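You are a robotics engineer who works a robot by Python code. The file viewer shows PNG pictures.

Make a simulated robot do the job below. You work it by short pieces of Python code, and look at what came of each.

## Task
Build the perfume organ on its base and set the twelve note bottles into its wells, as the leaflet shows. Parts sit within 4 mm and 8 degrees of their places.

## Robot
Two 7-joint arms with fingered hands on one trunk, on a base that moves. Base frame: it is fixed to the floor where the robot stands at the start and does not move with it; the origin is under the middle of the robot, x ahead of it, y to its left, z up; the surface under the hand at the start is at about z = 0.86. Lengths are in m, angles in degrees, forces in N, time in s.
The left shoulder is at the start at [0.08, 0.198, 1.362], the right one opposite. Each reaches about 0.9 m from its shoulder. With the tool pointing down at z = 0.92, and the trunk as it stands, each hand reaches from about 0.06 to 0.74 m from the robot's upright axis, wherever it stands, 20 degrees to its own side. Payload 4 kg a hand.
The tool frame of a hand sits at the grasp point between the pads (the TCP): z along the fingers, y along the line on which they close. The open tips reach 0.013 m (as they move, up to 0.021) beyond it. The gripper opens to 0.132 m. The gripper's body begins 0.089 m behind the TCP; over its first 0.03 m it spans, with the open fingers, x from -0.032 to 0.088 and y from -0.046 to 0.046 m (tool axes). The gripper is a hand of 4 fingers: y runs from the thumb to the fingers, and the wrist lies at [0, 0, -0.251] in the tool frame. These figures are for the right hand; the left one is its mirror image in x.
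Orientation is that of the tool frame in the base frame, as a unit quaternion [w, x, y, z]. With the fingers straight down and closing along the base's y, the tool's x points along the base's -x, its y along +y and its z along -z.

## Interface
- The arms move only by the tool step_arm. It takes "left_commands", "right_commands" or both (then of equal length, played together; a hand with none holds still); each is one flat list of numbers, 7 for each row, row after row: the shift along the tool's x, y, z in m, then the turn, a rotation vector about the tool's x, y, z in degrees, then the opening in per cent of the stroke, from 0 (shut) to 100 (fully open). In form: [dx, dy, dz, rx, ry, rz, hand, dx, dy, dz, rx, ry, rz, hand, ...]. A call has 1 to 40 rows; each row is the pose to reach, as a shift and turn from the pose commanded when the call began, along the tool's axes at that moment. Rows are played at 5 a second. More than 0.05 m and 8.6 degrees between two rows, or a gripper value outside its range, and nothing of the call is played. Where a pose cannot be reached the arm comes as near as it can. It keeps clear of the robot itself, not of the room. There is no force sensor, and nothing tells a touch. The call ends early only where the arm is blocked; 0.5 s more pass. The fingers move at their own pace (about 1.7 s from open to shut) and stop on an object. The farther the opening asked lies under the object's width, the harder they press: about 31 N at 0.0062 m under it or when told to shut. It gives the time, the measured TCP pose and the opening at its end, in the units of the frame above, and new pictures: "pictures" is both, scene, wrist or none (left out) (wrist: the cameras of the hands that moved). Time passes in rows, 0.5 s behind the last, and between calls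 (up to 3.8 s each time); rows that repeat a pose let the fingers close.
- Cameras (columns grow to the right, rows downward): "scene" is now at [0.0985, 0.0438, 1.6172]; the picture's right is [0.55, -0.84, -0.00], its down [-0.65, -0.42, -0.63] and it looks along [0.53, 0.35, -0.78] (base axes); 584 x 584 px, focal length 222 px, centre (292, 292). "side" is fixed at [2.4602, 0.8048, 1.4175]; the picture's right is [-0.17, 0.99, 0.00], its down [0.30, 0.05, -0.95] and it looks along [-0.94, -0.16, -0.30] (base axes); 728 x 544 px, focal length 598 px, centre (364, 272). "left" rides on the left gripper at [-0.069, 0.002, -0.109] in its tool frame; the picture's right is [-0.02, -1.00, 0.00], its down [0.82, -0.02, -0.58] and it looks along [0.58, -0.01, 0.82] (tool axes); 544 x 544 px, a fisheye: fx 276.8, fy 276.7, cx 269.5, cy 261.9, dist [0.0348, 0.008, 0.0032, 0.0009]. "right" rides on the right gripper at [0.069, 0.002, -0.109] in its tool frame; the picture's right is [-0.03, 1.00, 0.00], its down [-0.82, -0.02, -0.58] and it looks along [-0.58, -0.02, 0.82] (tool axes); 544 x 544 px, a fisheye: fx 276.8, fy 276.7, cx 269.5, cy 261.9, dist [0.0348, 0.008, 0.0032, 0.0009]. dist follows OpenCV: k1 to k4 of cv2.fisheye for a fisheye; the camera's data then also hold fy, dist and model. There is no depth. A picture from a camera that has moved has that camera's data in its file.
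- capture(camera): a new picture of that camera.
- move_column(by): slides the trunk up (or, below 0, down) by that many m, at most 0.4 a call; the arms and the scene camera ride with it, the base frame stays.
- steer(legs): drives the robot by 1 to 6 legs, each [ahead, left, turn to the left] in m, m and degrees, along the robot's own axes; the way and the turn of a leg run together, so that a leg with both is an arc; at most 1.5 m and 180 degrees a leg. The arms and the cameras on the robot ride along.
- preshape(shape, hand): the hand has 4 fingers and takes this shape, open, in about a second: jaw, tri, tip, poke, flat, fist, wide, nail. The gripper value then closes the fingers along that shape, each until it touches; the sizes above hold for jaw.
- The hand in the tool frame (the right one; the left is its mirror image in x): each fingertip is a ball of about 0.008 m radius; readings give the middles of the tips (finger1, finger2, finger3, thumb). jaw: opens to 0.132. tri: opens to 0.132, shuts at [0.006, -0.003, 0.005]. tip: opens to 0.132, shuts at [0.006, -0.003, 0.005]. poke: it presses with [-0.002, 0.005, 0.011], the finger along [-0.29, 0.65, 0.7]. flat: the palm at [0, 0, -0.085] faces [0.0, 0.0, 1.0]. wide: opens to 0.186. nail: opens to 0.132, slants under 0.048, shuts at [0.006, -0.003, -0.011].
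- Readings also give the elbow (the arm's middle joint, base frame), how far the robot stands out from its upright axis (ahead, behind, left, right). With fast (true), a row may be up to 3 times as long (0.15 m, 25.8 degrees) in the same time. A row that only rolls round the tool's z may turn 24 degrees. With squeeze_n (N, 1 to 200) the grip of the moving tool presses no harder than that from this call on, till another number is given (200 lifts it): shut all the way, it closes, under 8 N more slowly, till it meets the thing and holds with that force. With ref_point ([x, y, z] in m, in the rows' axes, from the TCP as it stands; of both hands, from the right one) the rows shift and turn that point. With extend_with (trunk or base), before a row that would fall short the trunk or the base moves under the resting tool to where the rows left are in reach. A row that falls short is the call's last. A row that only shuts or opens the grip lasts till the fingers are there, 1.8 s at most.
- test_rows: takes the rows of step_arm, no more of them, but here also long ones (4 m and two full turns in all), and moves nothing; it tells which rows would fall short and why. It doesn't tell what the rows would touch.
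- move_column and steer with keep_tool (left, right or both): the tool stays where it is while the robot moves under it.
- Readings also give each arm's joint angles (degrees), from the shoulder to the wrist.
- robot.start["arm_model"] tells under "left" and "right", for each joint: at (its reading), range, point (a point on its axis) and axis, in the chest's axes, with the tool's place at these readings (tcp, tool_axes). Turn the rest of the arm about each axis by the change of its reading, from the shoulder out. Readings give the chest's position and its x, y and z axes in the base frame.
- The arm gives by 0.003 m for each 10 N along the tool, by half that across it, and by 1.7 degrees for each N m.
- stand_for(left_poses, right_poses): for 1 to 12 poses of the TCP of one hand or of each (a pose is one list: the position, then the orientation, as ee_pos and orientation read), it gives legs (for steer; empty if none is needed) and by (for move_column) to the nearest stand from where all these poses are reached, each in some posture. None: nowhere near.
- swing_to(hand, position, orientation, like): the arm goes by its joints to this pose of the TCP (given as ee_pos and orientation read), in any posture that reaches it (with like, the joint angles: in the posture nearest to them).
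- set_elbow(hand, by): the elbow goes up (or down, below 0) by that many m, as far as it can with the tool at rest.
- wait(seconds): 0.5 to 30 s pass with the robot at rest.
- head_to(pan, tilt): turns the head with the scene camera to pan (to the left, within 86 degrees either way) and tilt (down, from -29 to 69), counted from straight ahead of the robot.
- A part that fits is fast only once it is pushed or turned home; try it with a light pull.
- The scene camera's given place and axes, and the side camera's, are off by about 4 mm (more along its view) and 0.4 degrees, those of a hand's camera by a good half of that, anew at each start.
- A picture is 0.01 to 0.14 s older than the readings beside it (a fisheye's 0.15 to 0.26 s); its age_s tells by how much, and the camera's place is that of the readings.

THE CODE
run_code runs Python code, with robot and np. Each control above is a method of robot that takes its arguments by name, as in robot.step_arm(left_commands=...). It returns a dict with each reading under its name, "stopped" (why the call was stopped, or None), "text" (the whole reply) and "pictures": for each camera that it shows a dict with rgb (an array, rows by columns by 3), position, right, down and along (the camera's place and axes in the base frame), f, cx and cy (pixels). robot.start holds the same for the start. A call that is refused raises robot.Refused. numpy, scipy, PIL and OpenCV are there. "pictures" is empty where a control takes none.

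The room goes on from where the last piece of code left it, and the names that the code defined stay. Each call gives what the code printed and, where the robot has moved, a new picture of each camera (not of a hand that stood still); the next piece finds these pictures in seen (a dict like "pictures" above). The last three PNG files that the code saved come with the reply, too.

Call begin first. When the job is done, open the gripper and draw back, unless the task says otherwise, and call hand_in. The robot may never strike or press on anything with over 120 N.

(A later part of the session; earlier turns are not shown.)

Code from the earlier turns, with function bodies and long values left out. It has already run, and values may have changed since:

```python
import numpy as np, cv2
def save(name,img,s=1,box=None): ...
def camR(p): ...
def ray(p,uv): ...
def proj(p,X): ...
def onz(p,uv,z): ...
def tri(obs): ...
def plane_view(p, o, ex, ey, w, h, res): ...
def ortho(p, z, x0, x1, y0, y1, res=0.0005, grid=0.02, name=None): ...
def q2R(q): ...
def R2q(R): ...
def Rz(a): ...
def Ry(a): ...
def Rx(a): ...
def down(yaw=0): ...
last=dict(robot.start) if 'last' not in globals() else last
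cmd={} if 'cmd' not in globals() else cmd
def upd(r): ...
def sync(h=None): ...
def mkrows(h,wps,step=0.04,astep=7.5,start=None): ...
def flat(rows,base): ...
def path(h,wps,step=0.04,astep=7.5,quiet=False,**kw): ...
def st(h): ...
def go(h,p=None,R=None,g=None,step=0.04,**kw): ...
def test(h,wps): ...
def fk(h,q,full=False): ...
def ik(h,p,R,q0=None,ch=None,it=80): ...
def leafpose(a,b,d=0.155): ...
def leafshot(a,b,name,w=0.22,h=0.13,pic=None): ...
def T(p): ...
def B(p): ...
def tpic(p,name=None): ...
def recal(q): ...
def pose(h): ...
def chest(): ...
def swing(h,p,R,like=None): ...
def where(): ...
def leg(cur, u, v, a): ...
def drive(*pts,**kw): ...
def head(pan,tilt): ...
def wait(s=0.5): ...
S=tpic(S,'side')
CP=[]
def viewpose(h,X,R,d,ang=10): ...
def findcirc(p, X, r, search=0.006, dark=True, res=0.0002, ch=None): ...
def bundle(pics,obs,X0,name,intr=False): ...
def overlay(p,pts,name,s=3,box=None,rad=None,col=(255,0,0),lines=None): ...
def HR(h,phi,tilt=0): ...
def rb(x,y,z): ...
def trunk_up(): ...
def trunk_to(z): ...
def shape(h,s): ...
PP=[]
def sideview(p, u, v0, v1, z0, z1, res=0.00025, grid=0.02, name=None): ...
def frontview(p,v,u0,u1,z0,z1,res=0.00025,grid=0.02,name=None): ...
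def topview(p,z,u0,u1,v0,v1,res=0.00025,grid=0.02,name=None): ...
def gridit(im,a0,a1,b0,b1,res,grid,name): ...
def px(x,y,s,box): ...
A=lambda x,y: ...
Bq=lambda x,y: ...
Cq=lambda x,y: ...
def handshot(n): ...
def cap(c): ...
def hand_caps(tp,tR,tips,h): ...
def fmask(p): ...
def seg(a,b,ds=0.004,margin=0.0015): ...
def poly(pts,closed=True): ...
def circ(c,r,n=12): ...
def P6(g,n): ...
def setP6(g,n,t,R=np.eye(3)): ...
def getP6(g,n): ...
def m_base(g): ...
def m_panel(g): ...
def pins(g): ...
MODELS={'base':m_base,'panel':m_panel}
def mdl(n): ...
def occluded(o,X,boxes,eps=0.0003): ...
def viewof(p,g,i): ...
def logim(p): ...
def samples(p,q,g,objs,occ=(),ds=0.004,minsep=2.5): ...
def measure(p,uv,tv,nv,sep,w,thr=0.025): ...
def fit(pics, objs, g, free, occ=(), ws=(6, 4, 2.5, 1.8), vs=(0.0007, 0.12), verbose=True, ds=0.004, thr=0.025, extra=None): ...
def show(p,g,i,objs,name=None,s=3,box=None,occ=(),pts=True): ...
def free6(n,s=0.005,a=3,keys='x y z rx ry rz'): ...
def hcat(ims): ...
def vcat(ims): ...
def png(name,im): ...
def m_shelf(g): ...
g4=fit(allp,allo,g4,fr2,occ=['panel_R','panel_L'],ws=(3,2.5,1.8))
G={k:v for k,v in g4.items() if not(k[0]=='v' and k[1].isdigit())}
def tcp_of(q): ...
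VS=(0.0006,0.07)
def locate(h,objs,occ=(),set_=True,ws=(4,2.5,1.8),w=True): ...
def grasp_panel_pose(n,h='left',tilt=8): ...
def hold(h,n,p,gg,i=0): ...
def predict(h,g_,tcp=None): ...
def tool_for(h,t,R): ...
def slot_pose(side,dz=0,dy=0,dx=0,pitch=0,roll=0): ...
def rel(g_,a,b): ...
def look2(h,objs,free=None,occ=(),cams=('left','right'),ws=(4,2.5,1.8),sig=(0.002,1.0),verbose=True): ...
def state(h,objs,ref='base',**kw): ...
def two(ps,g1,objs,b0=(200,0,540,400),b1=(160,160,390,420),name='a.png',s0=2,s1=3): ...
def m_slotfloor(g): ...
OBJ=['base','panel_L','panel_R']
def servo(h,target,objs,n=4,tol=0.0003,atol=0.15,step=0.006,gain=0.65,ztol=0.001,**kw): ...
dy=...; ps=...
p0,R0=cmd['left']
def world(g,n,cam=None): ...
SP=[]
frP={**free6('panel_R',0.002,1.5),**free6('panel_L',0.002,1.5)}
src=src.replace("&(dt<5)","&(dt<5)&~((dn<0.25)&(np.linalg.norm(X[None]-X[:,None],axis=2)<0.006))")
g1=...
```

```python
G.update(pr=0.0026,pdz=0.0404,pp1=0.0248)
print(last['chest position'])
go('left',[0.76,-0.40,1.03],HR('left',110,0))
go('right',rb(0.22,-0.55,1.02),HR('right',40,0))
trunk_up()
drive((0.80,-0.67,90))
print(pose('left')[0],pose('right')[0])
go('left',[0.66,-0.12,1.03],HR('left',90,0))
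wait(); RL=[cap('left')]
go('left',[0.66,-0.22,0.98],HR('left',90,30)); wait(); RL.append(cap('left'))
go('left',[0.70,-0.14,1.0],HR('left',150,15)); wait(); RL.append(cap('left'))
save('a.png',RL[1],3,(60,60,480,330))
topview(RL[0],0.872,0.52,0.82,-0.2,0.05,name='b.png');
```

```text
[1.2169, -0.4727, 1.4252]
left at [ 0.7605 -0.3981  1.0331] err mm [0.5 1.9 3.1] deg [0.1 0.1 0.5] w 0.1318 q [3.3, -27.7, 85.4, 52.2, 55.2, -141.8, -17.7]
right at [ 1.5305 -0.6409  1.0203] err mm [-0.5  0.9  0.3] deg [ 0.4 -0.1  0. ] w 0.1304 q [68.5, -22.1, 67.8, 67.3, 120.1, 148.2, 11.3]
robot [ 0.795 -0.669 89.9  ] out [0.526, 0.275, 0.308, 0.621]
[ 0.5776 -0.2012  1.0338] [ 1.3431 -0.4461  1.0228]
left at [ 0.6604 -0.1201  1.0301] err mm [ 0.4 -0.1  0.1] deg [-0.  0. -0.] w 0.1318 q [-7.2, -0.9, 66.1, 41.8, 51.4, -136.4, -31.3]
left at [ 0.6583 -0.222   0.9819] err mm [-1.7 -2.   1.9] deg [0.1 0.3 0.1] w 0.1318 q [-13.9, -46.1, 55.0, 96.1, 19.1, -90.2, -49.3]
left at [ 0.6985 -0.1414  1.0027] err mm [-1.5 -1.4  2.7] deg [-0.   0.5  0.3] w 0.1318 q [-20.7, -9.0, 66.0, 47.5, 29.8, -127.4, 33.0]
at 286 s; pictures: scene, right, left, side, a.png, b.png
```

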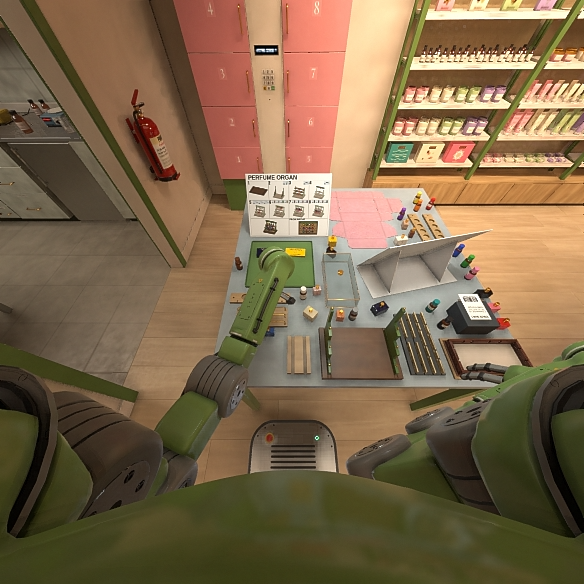

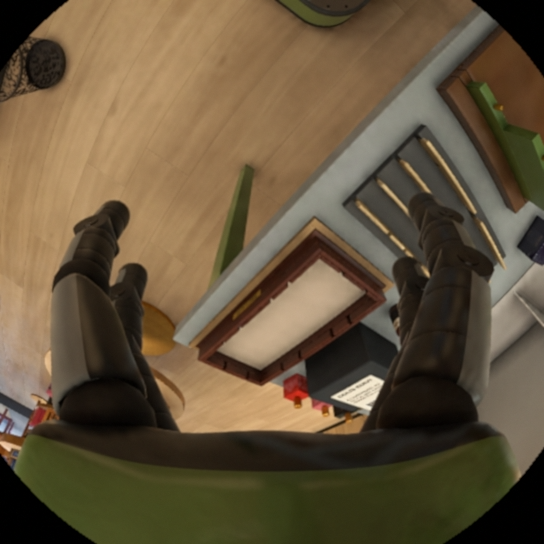

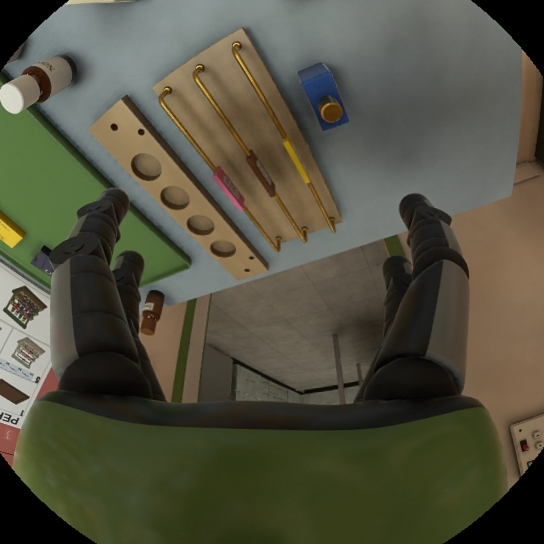

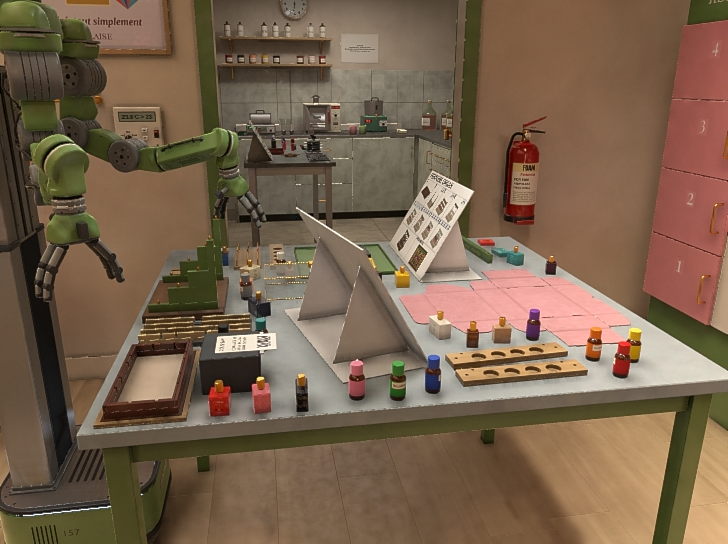

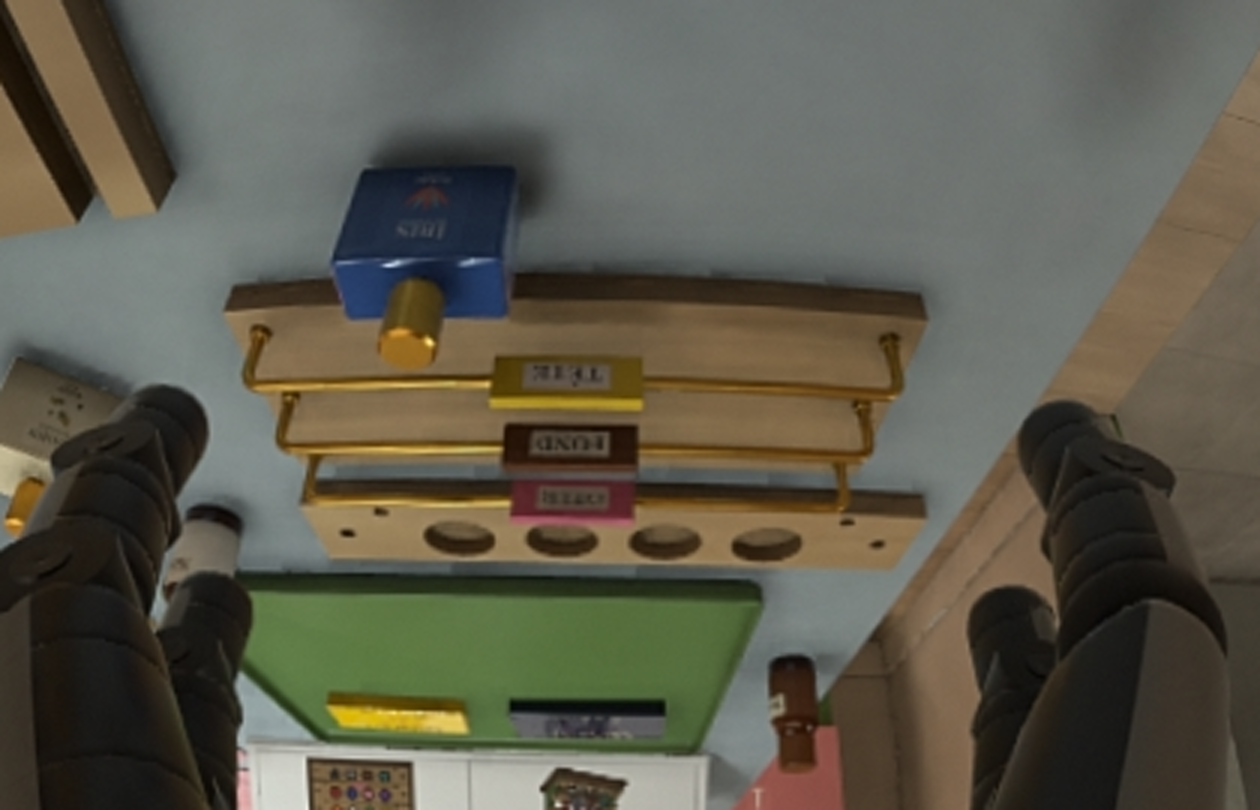

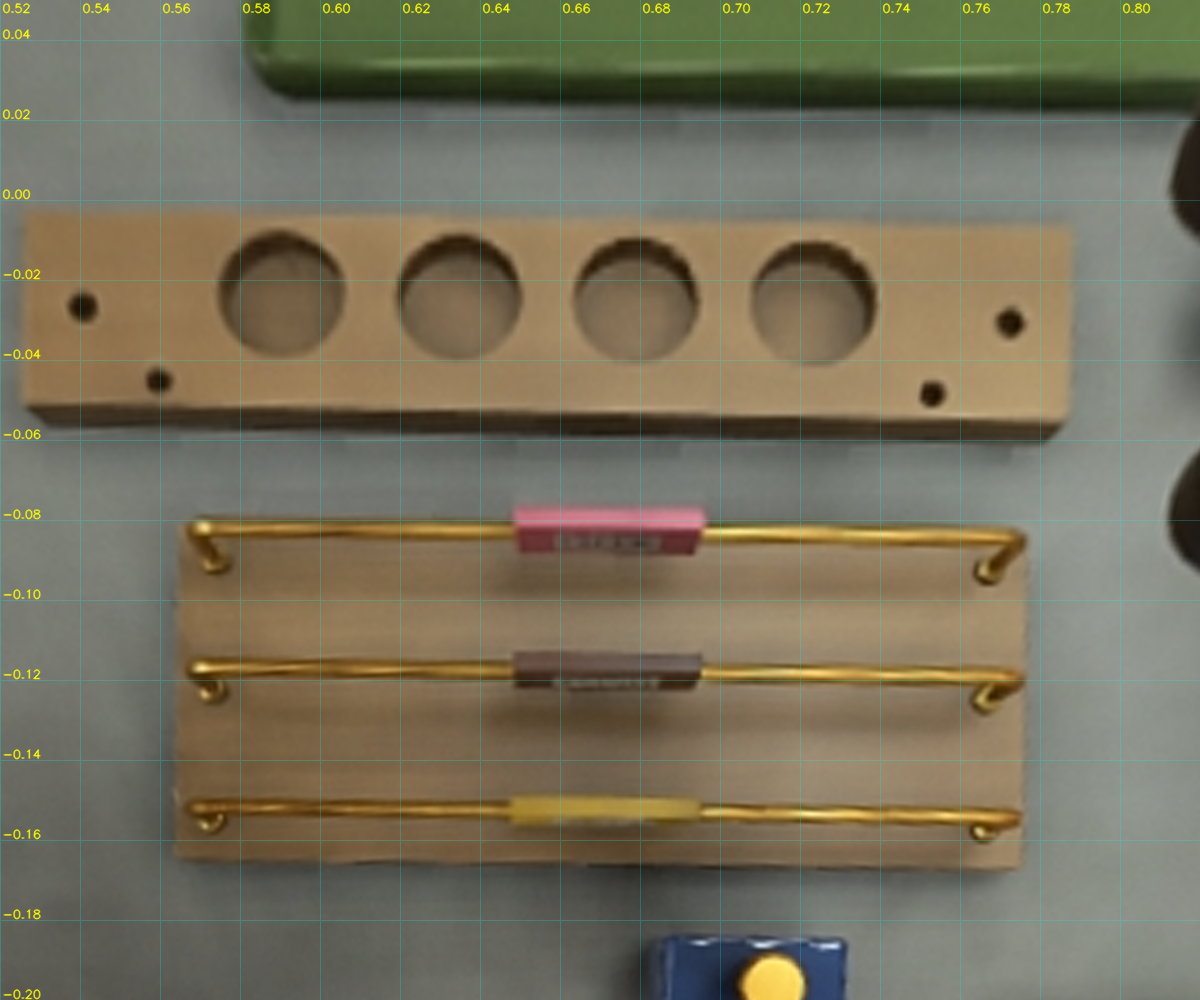

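```python
lib8=r'''
def m_rail(g):
    # origin: midway between the legs, at the seat (underside of the collars)
    s=g['sRS']/2; hh=g['rh']; r=g['rr']; a,b=g['rpl']/2,g['rpt']/2; z0,z1=g['rp0'],g['rp1']
    E=poly([(-a,-b,z1),(a,-b,z1),(a,b,z1),(-a,b,z1)])+poly([(-a,-b,z0),(a,-b,z0),(a,b,z0),(-a,b,z0)])+[((i*a,j*b,z0),(i*a,j*b,z1)) for i in(-1,1) for j in(-1,1)]
    Cy=[((a+0.001,0,hh),(s-0.006,0,hh),r),((-a-0.001,0,hh),(-s+0.006,0,hh),r)]
    for k in(-1,1):
        for i in range(4): Cy.append(((k*s,0,0.004+i*0.0033),(k*s,0,0.008+i*0.0033),r))
    return E,[((-a,-b,z0),(a,b,z1))],Cy
MODELS['rail']=m_rail
def m_box(g):
    a,b,c=g['hL']/2,g['hD']/2,g['hT']
    return poly([(-a,-b,0),(a,-b,0),(a,b,0),(-a,b,0)]),[((-a,-b,-c),(a,b,0))]
MODELS['holder']=m_box
'''
open('lib8.py','w').write(lib8); exec(lib8)
G.update(rh=0.024,rr=0.002,rpl=0.042,rpt=0.005,rp0=0.016,rp1=0.032,hL=0.211,hD=0.083,hT=0.01)
setP6(G,'holder',[0.670,-0.1245,0.87],Rz(-0.6))
for n,v in(('pink',-0.0915),('brown',-0.1235),('yellow',-0.156)): setP6(G,'rail_'+n,[0.670,v,0.870],Rz(-0.6))
RO=['shelf_1','holder','rail_pink','rail_brown','rail_yellow']
pics=RL+[CP[1],CP[3],CP[4],CP[7]]
g1=fit(pics,['shelf_1','holder'],G,{**free6('holder',0.003,1,'x y z rz'),'hL':0.003,'hD':0.003},vs=VS,ws=(5,3,2))
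g1=fit(pics,RO,g1,{**{k:v for n in RO[2:] for k,v in free6(n,0.002,1.0,'x y rx rz').items()},'rh':0.003,'rr':0.0005,'rpl':0.002,'rpt':0.001,'rp0':0.003,'rp1':0.003},vs=VS,ws=(5,4,3,2,1.5))
png('a.png',vcat([show(pics[1],g1,1,RO,None,5,(120,140,380,260)),show(pics[2],g1,2,RO,None,3,(80,20,380,290))]))
```

```text
n [397, 354, 395, 397, 304, 372, 295] med|r| [0.21, 0.26, 0.15, 0.1, 0.17, 0.13, 0.13]
holder.x 671.0(0.1)  holder.y -123.2(0.1)  holder.z 870.8(0.2)  holder.rz -0.80(0.05)  hL 211.9(0.2)  hD 83.5(0.1)
n [415, 335, 447, 412, 341, 421, 334] med|r| [0.19, 0.2, 0.14, 0.1, 0.14, 0.13, 0.13]
rail_pink.x 671.5(0.2)  rail_pink.y -91.1(0.3)  rail_pink.rx 0.09(0.61)  rail_pink.rz -0.61(0.39)  rail_brown.x 671.2(0.2)  rail_brown.y -123.0(0.3)  rail_brown.rx 0.39(0.60)  rail_brown.rz -0.76(0.36)  rail_yellow.x 670.7(0.2)  rail_yellow.y -155.1(0.3)  rail_yellow.rx 0.23(0.63)  rail_yellow.rz -0.71(0.41)  rh 24.1(2.9)  rr 1.9(0.5)  rpl 41.6(0.3)  rpt 4.2(0.1)  rp0 15.5(0.3)  rp1 31.3(0.2)
at 286 s; pictures: a.png
```

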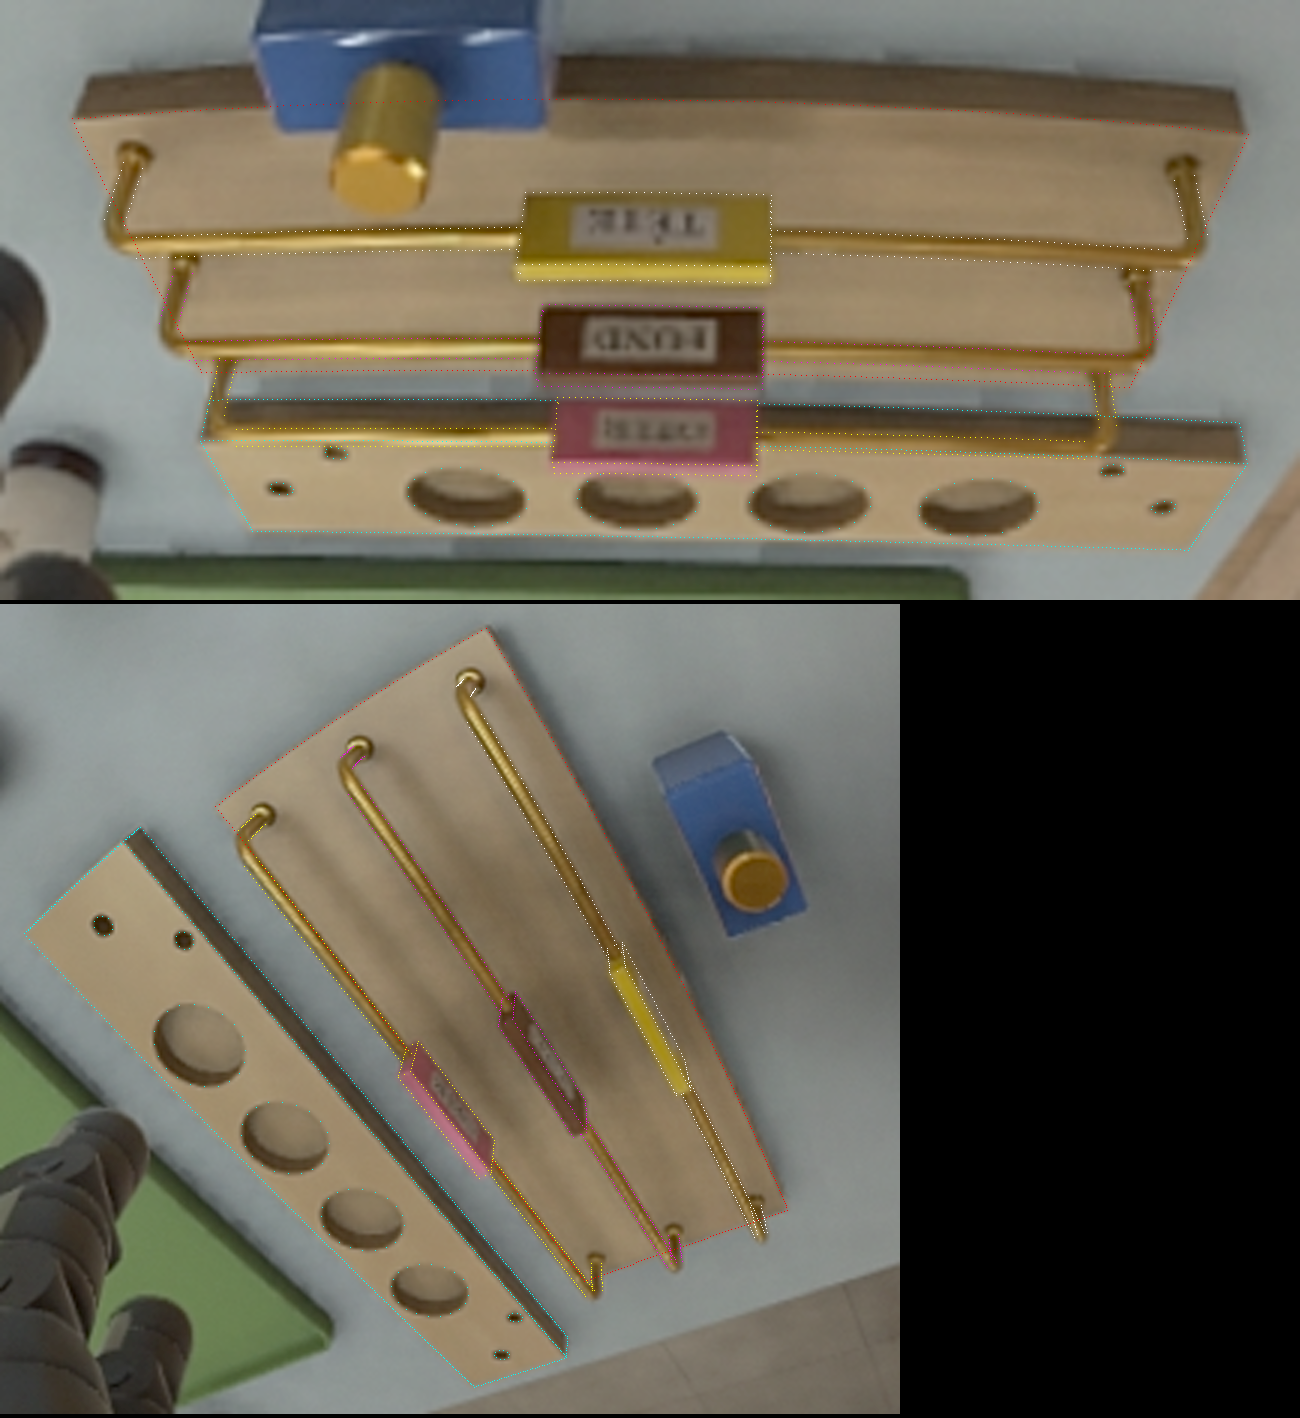

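```python
p=pics[2]; q=viewof(p,g1,2)
ids,uv,tv,nv,sep=samples(p,q,g1,RO)
m=ids[:,0]==2; print(np.unique(ids[m,1],return_counts=True))
ids,uv,tv,nv,sep=samples(p,q,g1,RO,minsep=-1)
m=(ids[:,0]==2)&(ids[:,1]>=12); print(sep[m].round(1), ids[m,1])
print(np.unique(fit.M[2][0][fit.M[2][0][:,0]==2,1],return_counts=True))
```

```text
(array([ 0.,  1.,  2.,  3.,  4.,  5.,  8., 10., 11., 12., 23.]), array([ 8,  1,  9,  1,  9,  1,  3,  3,  3, 16, 15]))
[4.1 4.1 4.2 4.2 4.3 4.3 4.4 4.5 4.5 4.6 4.6 4.7 4.7 4.8 4.8 4.9 0.5 0.5 0.5 0.5 0.6 0.6 0.6 0.6 0.6 0.6 0.6 0.6 0.6 0.6 0.6 0.6 0.  0.  0.  0.  0.
 0.  0.  0.  0.4 0.4 0.4 0.4 0.3 0.3 0.3 0.3 0.3 0.3 0.3 0.3 0.2 0.2 0.2 0.2 0.6 3.4 3.4 3.3 3.3 3.3 3.2 3.1 3.1 3.1 3.  3.  2.9 2.9 2.9 2.9 0.  0.
 0.  0.  0.  0.  0.  0. ] [12. 12. 12. 12. 12. 12. 12. 12. 12. 12. 12. 12. 12. 12. 12. 12. 13. 13. 13. 13. 13. 13. 13. 13. 13. 13. 13. 13. 13. 13. 13. 13. 14. 15. 16. 17. 18.
 19. 20. 21. 22. 22. 22. 22. 22. 22. 22. 22. 22. 22. 22. 22. 22. 22. 22. 22. 23. 23. 23. 23. 23. 23. 23. 23. 23. 23. 23. 23. 23. 23. 23. 23. 24. 25.
 26. 27. 28. 29. 30. 31.]
(array([ 0.,  1.,  2.,  3.,  4.,  5.,  8., 10., 11.]), array([8, 1, 9, 1, 9, 1, 2, 2, 3]))
at 286 s; pictures: none, as the robot has not moved
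```

```python
ids,uv,tv,nv,sep=samples(p,q,g1,RO)
m=(ids[:,0]==2)&(ids[:,1]==12)
for w in(5,1.5): print(measure(p,uv[m],tv[m],nv[m],sep[m],w))
s=np.arange(-7,7.1,1); Pp=uv[m][5]+nv[m][5]*s[:,None]
print(cv2.remap(p['rgb'],Pp[None,:,0].astype(np.float32),Pp[None,:,1].astype(np.float32),cv2.INTER_CUBIC)[0].T)
print(g1['rh'],g1['rr'],[ (np.unique(M_[0][M_[0][:,1]>=12][:,0],return_counts=True)) for M_ in fit.M])
```

```text
(array([-0.2477, -0.1541, -0.1747, -0.1074,  0.0244,  0.0201, -0.0375, -0.0803, -0.1309, -0.1695, -3.5879, -0.0854, -0.0149, -1.6735, -1.6622,
       -1.7905]), array([1., 1., 1., 1., 1., 1., 1., 1., 1., 1., 1., 1., 1., 1., 1., 1.]), array([ True,  True,  True,  True,  True,  True,  True,  True,  True,  True,  True,  True,  True,  True,  True,  True]))
(array([-0.2477, -0.1541, -0.1747, -0.1074,  0.0244,  0.0201, -0.0375, -0.0803, -0.1309, -0.1695,  0.0037, -0.0854, -0.0149,  0.0139, -0.1153,
       -0.1863]), array([1., 1., 1., 1., 1., 1., 1., 1., 1., 1., 1., 1., 1., 1., 1., 1.]), array([ True,  True,  True,  True,  True,  True,  True,  True,  True,  True,  True,  True,  True,  True,  True,  True]))
[[122 115  83  81 121 117  88  89  98  95  94  95  95  94  92]
 [104  96  60  52  90  91  73  84 104 103 102 102 104 103 101]
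 [ 75  66  28  11  40  44  43  70  99 102 102 102 103 102 100]]
0.02412092849609076 0.0018617748273148786 [(array([0.]), array([36])), (array([0.]), array([33])), (array([0.]), array([50])), (array([0., 3.]), array([104,   4])), (array([0.]), array([102])), (array([0.]), array([80])), (array([0., 3.]), array([97,  1]))]
at 286 s; pictures: none, as the robot has not moved
```

```python
g1['rr']=0.0019
g1=fit(pics,RO,g1,{**{k:v for n in RO[2:] for k,v in free6(n,0.002,1.0,'x y rx rz').items()},'rh':0.003,'rpl':0.002,'rpt':0.001,'rp0':0.003,'rp1':0.003},vs=VS,ws=(2.5,2,1.5))
for k in g1:
    if k.startswith(('rail_','holder','rh','rr','rp','hL','hD')): G[k]=g1[k]
def shelf_grasp(n,h,phi,zc=0.0092,dx=0):
    t,R=P6(G,n); Rg=Rz(G[n+'.rz'])@HR(h,phi,0)
    return t+R@np.array([dx,0,zc+0.005]),Rg
pg,Rg=shelf_grasp('shelf_1','left',180); print(pg)
go('left',pg+[0,0.001,0.09],Rg,g=41)
go('left',pg+[0,0.001,0.045],Rg)
p,gg=locate('left',RO); print(last['left_fingertips'],last['left_grip_width'])
show(p,gg,0,RO,'a.png',3,(60,0,480,400));
```

```text
n [562, 533, 597, 488, 483, 575, 467] med|r| [0.24, 0.19, 0.15, 0.1, 0.15, 0.16, 0.14]
rail_pink.x 671.6(0.2)  rail_pink.y -91.1(0.2)  rail_pink.rx 0.16(0.57)  rail_pink.rz -0.64(0.06)  rail_brown.x 671.2(0.2)  rail_brown.y -122.9(0.2)  rail_brown.rx 0.73(0.56)  rail_brown.rz -0.68(0.06)  rail_yellow.x 670.7(0.2)  rail_yellow.y -155.1(0.3)  rail_yellow.rx 0.29(0.58)  rail_yellow.rz -0.70(0.07)  rh 23.5(0.1)  rpl 41.6(0.3)  rpt 4.2(0.1)  rp0 15.5(0.3)  rp1 31.3(0.2)
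[ 0.6574 -0.029   0.8745]
left at [ 0.6557 -0.0303  0.9677] err mm [-1.8 -2.2  3.2] deg [0.  0.2 0.4] w 0.0573 q [-5.6, 29.6, 38.7, 21.6, 35.0, -109.3, 40.3]
left at [ 0.655  -0.0294  0.9219] err mm [-2.5 -1.3  2.4] deg [0.  0.2 0.2] w 0.0545 q [-5.5, 33.7, 28.9, 20.6, 30.6, -99.9, 35.8]
locate left [ 0.6549 -0.0294  0.9192] off cmd mm [-2.5 -1.3 -0.2] deg [-0.04  0.19  0.27] n 364 med 0.53
[[-0.0186, 0.035, 0.0054], [0.0177, 0.0344, 0.0044], [0.0178, -0.0341, 0.005], [-0.018, -0.0354, 0.0042]] 0.0545
at 290 s; pictures: scene, left, side, a.png
```

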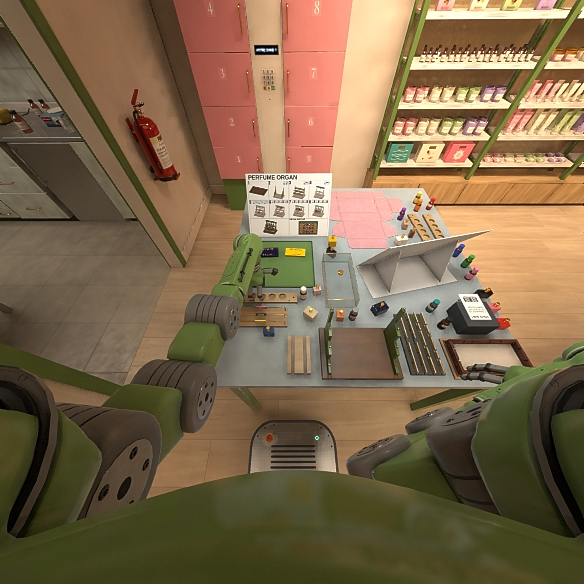

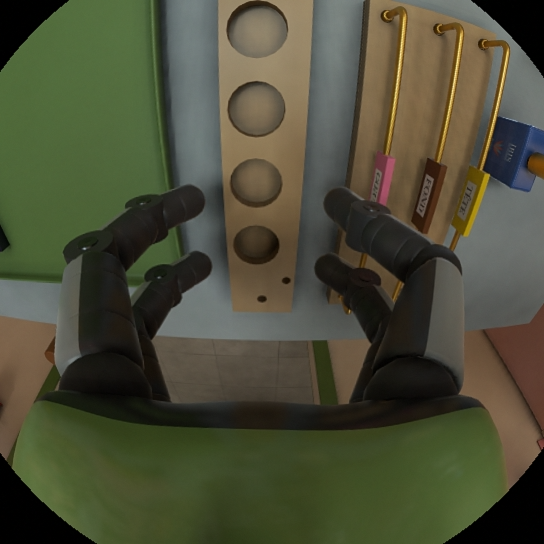

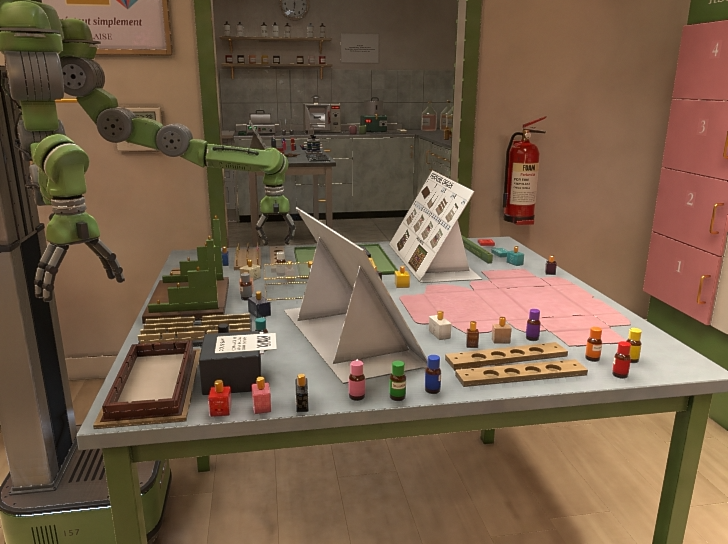

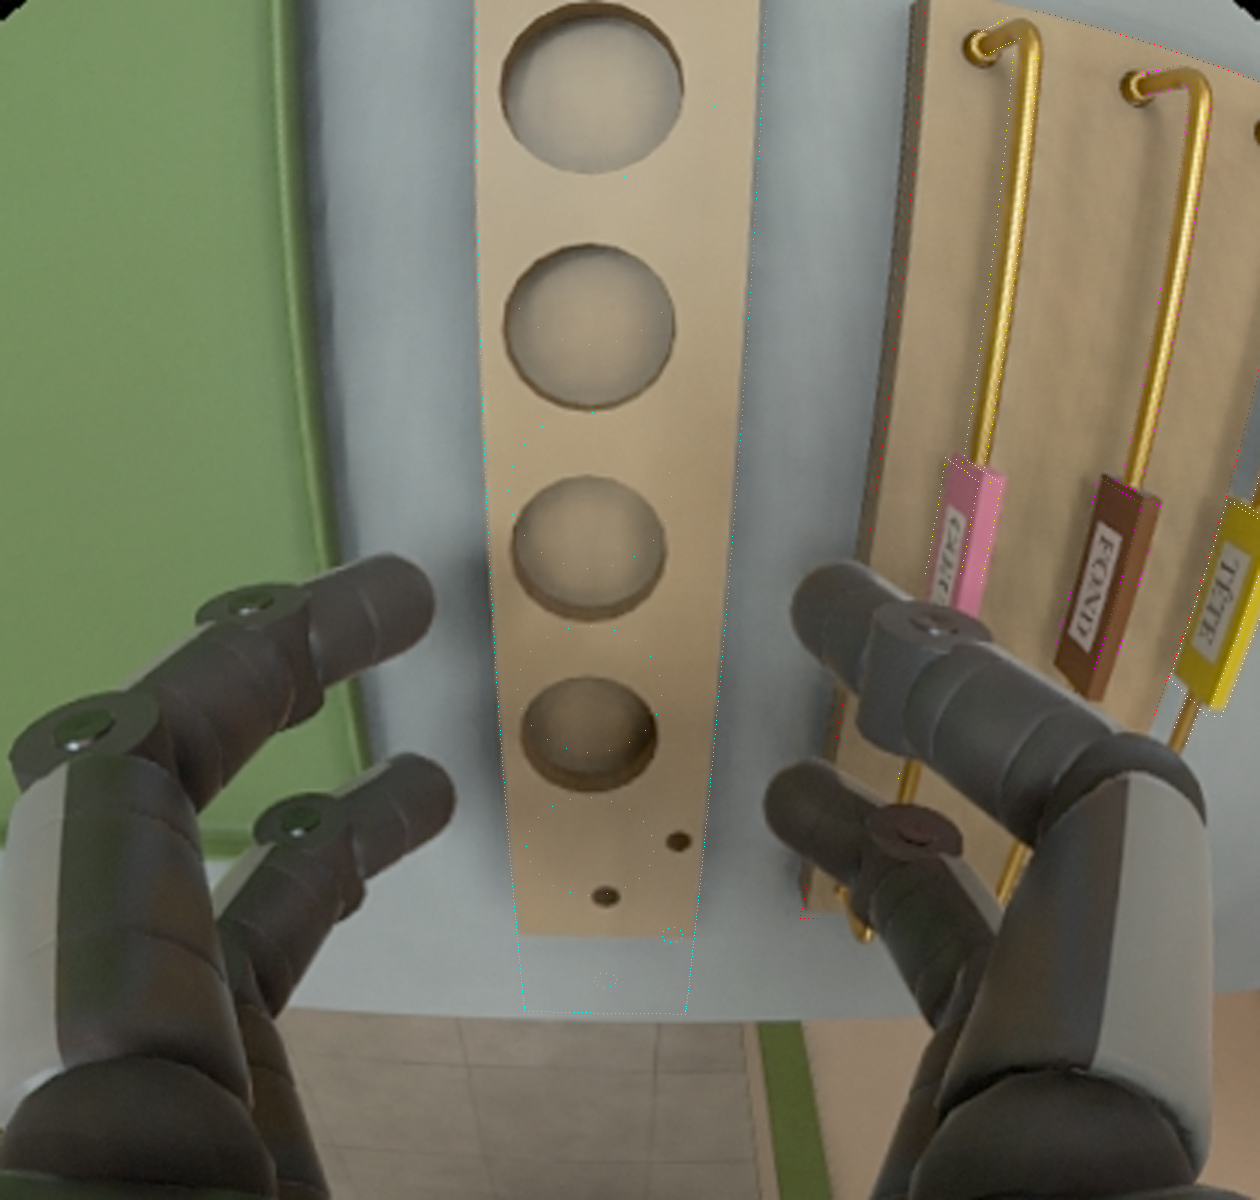

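```python
p=cap('left'); gg=dict(G); gg['shelf_1.x']+=0.034
fr_={**free6('shelf_1',0.004,1.5,'x y rz'),**{k:v for n in RO[2:] for k,v in free6(n,0.001,3.0,'x y rx').items()}}
g1=fit([p],RO[:2],gg,free6('shelf_1',0.004,1.5,'x y rz'),vs=VS,ws=(8,5,3,2))
g1=fit([p],RO,g1,fr_,vs=VS,ws=(3,2.5,2,1.5))
show(p,g1,0,RO,'a.png',2,(60,0,540,400))
s2=cap('side'); print(np.abs(s2['rgb'].astype(int)-S['rgb']).mean())
png('b.png',vcat([cv2.resize(x['rgb'][200:440,70:680],None,fx=2,fy=2,interpolation=cv2.INTER_CUBIC) for x in (S,s2)]))
```

```text
n [290] med|r| [0.14]
shelf_1.x 688.2(0.3)  shelf_1.y -27.6(0.1)  shelf_1.rz -0.89(0.08)
n [466] med|r| [0.15]
shelf_1.x 688.0(0.3)  shelf_1.y -27.6(0.1)  shelf_1.rz -0.84(0.08)  rail_pink.x 671.8(0.3)  rail_pink.y -91.8(0.5)  rail_pink.rx -0.77(1.14)  rail_brown.x 671.2(0.3)  rail_brown.y -123.5(0.4)  rail_brown.rx -0.39(1.02)  rail_yellow.x 671.0(0.3)  rail_yellow.y -155.6(0.6)  rail_yellow.rx -0.58(1.29)
12.818713302628744
at 290 s; pictures: a.png, b.png
```

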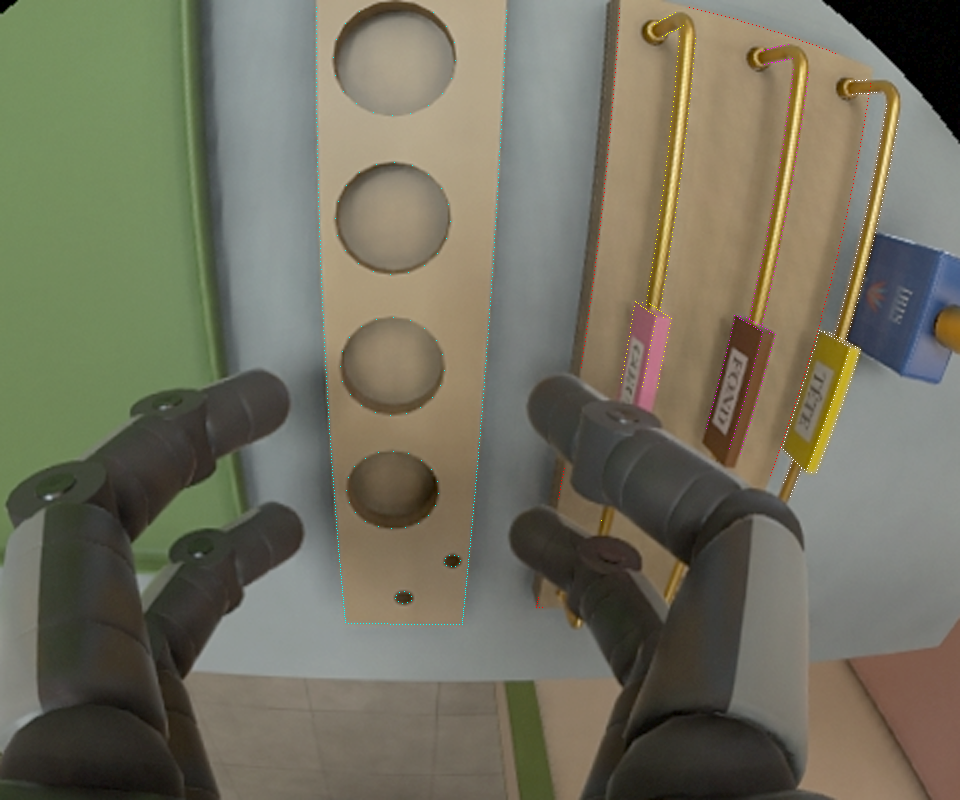

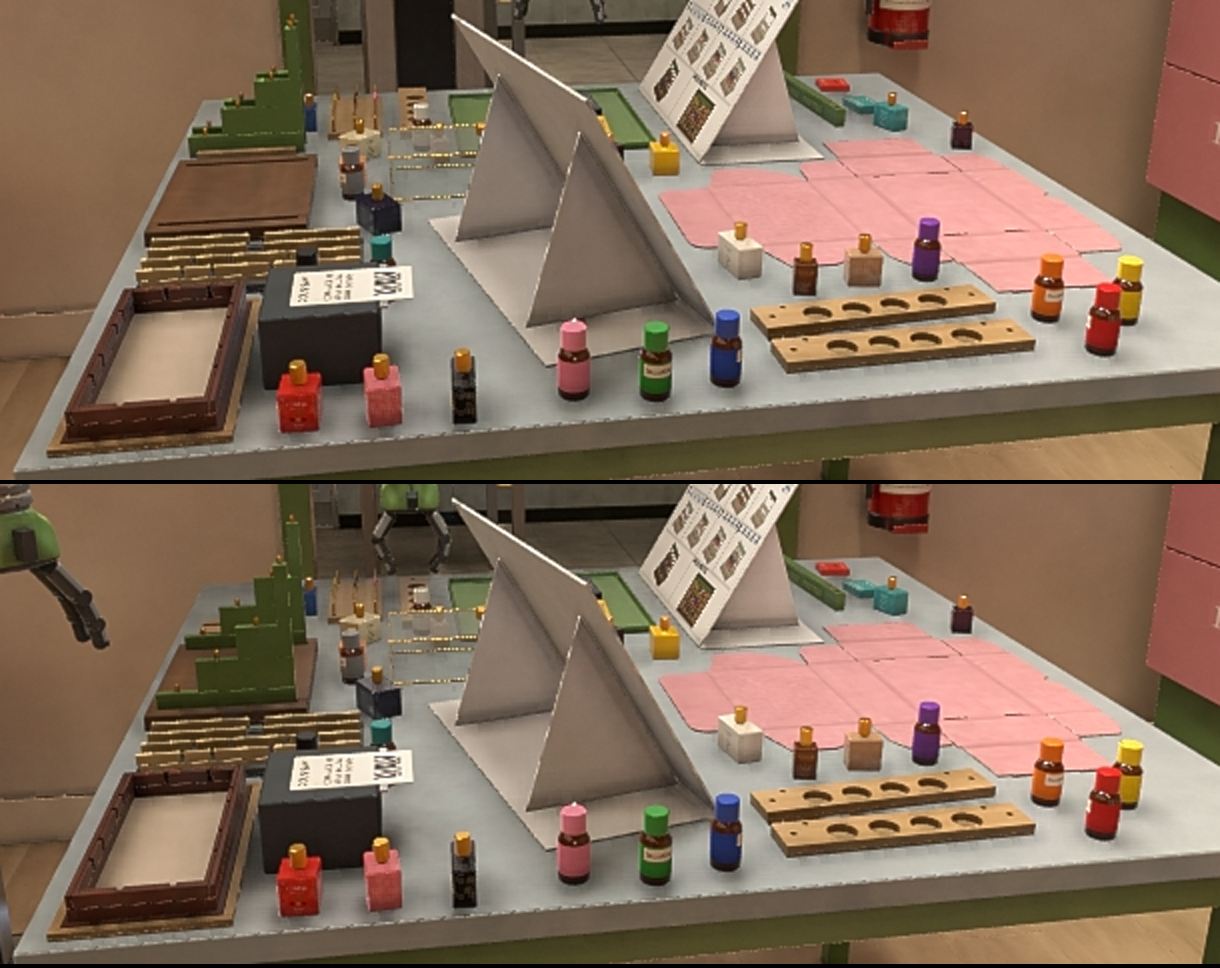

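```python
def take(g1,*names):
    for k in g1:
        if k.split('.')[0] in names and '.' in k: G[k]=g1[k]
take(g1,'shelf_1')
pg,Rg=shelf_grasp('shelf_1','left',180); print(pg)
p,gg=locate('left',RO,ws=(2.5,2,1.5),w=False)
go('left',pg+[0,0.001,0.03],Rg,step=0.015)
p,gg=locate('left',RO,ws=(2.5,2,1.5))
assert np.median(np.abs(fit.r[0]))<0.3
go('left',pg+[0,0.001,0.008],Rg,step=0.006)
p,gg=locate('left',RO,ws=(2.5,2,1.5))
go('left',pg+[0,0.0005,0.0],Rg,step=0.003)
p,gg=locate('left',RO,ws=(2.5,2,1.5),set_=False)
show(p,gg,0,RO,'a.png',2,(0,0,544,400));
```

```text
[ 0.688  -0.0276  0.8745]
locate left [ 0.6543 -0.0279  0.921 ] off cmd mm [-0.6  1.5  1.7] deg [0.03 0.03 0.  ] n 470 med 0.2
left at [ 0.69   -0.0278  0.9054] err mm [ 2.  -1.1  0.9] deg [-0.3 -0.2 -0.5] w 0.0545 q [-9.0, 39.3, 21.7, 18.1, 28.6, -94.6, 36.4]
locate left [ 0.6905 -0.0274  0.9045] off cmd mm [ 2.5 -0.7  0. ] deg [-0.11 -0.09 -0.45] n 474 med 0.19
left at [ 0.6917 -0.0271  0.8836] err mm [ 3.7 -0.5  1.1] deg [ 0.2 -0.   0.1] w 0.0545 q [-9.0, 43.2, 14.7, 17.1, 26.3, -89.0, 34.6]
locate left [ 0.69   -0.0272  0.8836] off cmd mm [ 2.  -0.6  1.2] deg [ 0.26 -0.08  0.02] n 461 med 0.19
left at [ 0.6873 -0.0281  0.8742] err mm [-0.7 -0.9 -0.3] deg [-0.   0.  -0.2] w 0.0545 q [-8.7, 46.9, 9.5, 16.3, 25.1, -86.1, 33.1]
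locate left [ 0.6867 -0.0268  0.8743] off cmd mm [-1.3  0.4 -0.1] deg [ 0.05 -0.05 -0.  ] n 436 med 0.2
at 295 s; pictures: scene, left, side, a.png
```

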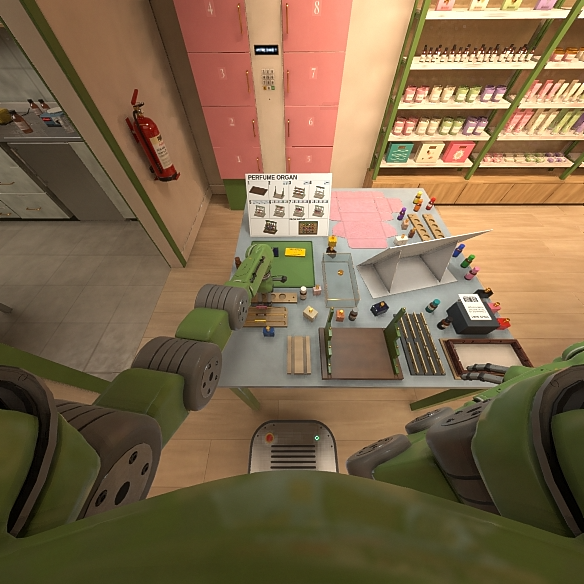

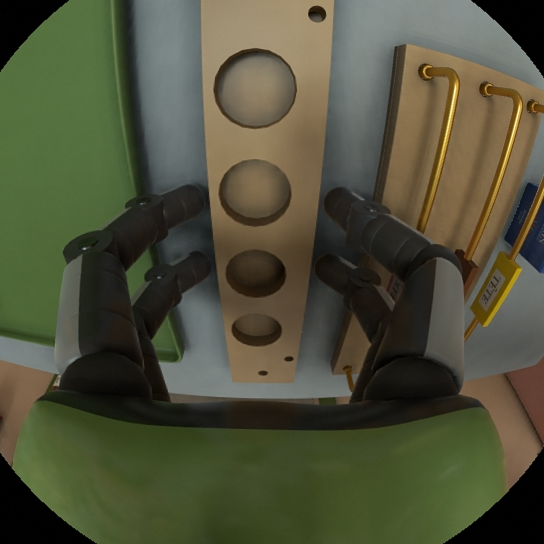

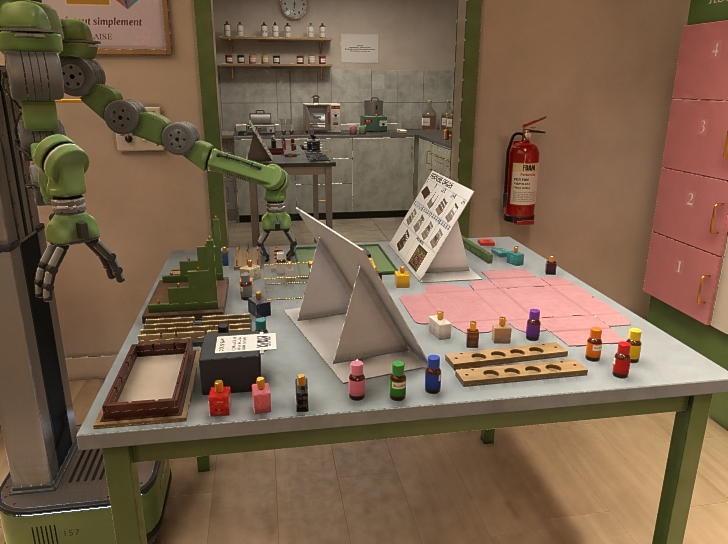

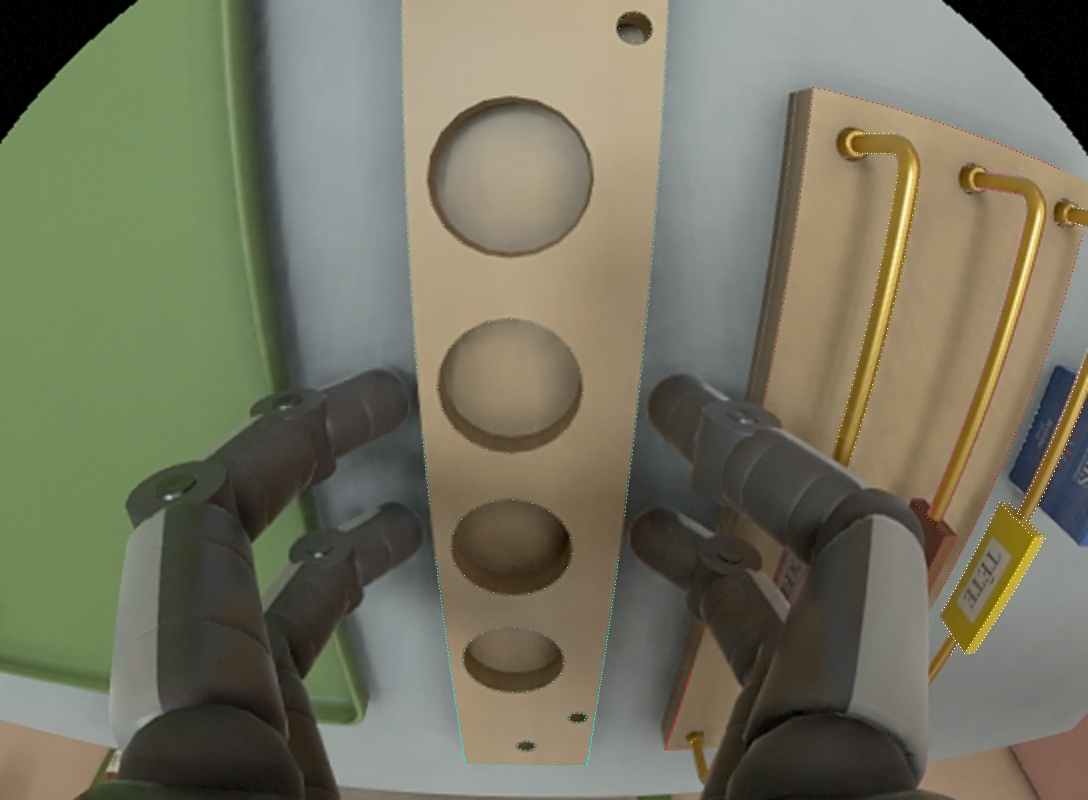

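```python
go('left',cmd['left'][0]+[0.0005,0,-0.0013],step=0.002)
go('left',g=0,squeeze_n=15); print(last['left_fingertips'])
wait(); p=cap('left'); g1=fit([p],RO,G,free6('shelf_1',0.0015,1.0),vs=VS,ws=(2.5,2,1.5)); hold('left','shelf_1',p,g1)
p0=cmd['left'][0]
path('left',[(p0+[0,0,0.012],None,None,0.004),(p0+[0,0,0.06],None,None,0.012)])
ps,g1=look2('left',RO,cams=('left',),ws=(4,2.5,1.8)); hold('left','shelf_1',ps[0],g1); print(last['left_fingertips'])
show(ps[0],g1,0,RO,'a.png',2,(0,0,544,400));
```

```text
left at [ 0.6875 -0.0276  0.8738] err mm [-1.  -0.5  0.6] deg [-0.   0.  -0.2] w 0.0546 q [-8.7, 48.3, 7.8, 15.9, 24.8, -85.3, 32.9]
left at [ 0.6873 -0.0269  0.8744] err mm [-1.2  0.2  1.2] deg [ 0.1 -0.  -0.2] w 0.0435 q [-8.7, 48.0, 8.0, 16.0, 24.7, -85.3, 32.9]
[[-0.0186, 0.0297, 0.0053], [0.017, 0.0282, 0.0053], [0.0174, -0.0287, 0.0044], [-0.0179, -0.0282, 0.0048]]
n [413] med|r| [0.16]
shelf_1.x 688.1(0.2)  shelf_1.y -25.9(0.2)  shelf_1.z 860.0(0.3)  shelf_1.rx -0.03(0.56)  shelf_1.ry 0.22(0.12)  shelf_1.rz -0.45(0.07)
in hand [-0.001  -0.0003  0.0136] [179.8571  -0.1769 179.5878]
left at [ 0.6863 -0.0277  0.9317] err mm [-2.2 -0.6 -1.5] deg [ 0.1 -0.  -0.2] w 0.0431 q [-8.6, 34.7, 30.8, 18.0, 30.8, -100.0, 38.8]
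n [415] med|r| [0.19]
shelf_1.x 687.1(0.2)  shelf_1.y -26.4(0.2)  shelf_1.z 918.4(0.3)  shelf_1.rx 0.04(0.56)  shelf_1.ry 0.24(0.12)  shelf_1.rz -0.47(0.07)
in hand [-0.0009 -0.0003  0.0137] [179.9645  -0.2876 179.6033]
[[-0.0181, 0.0293, 0.0046], [0.017, 0.0282, 0.0053], [0.0174, -0.0287, 0.0044], [-0.0179, -0.0282, 0.0048]]
at 299 s; pictures: scene, left, side, a.png
```

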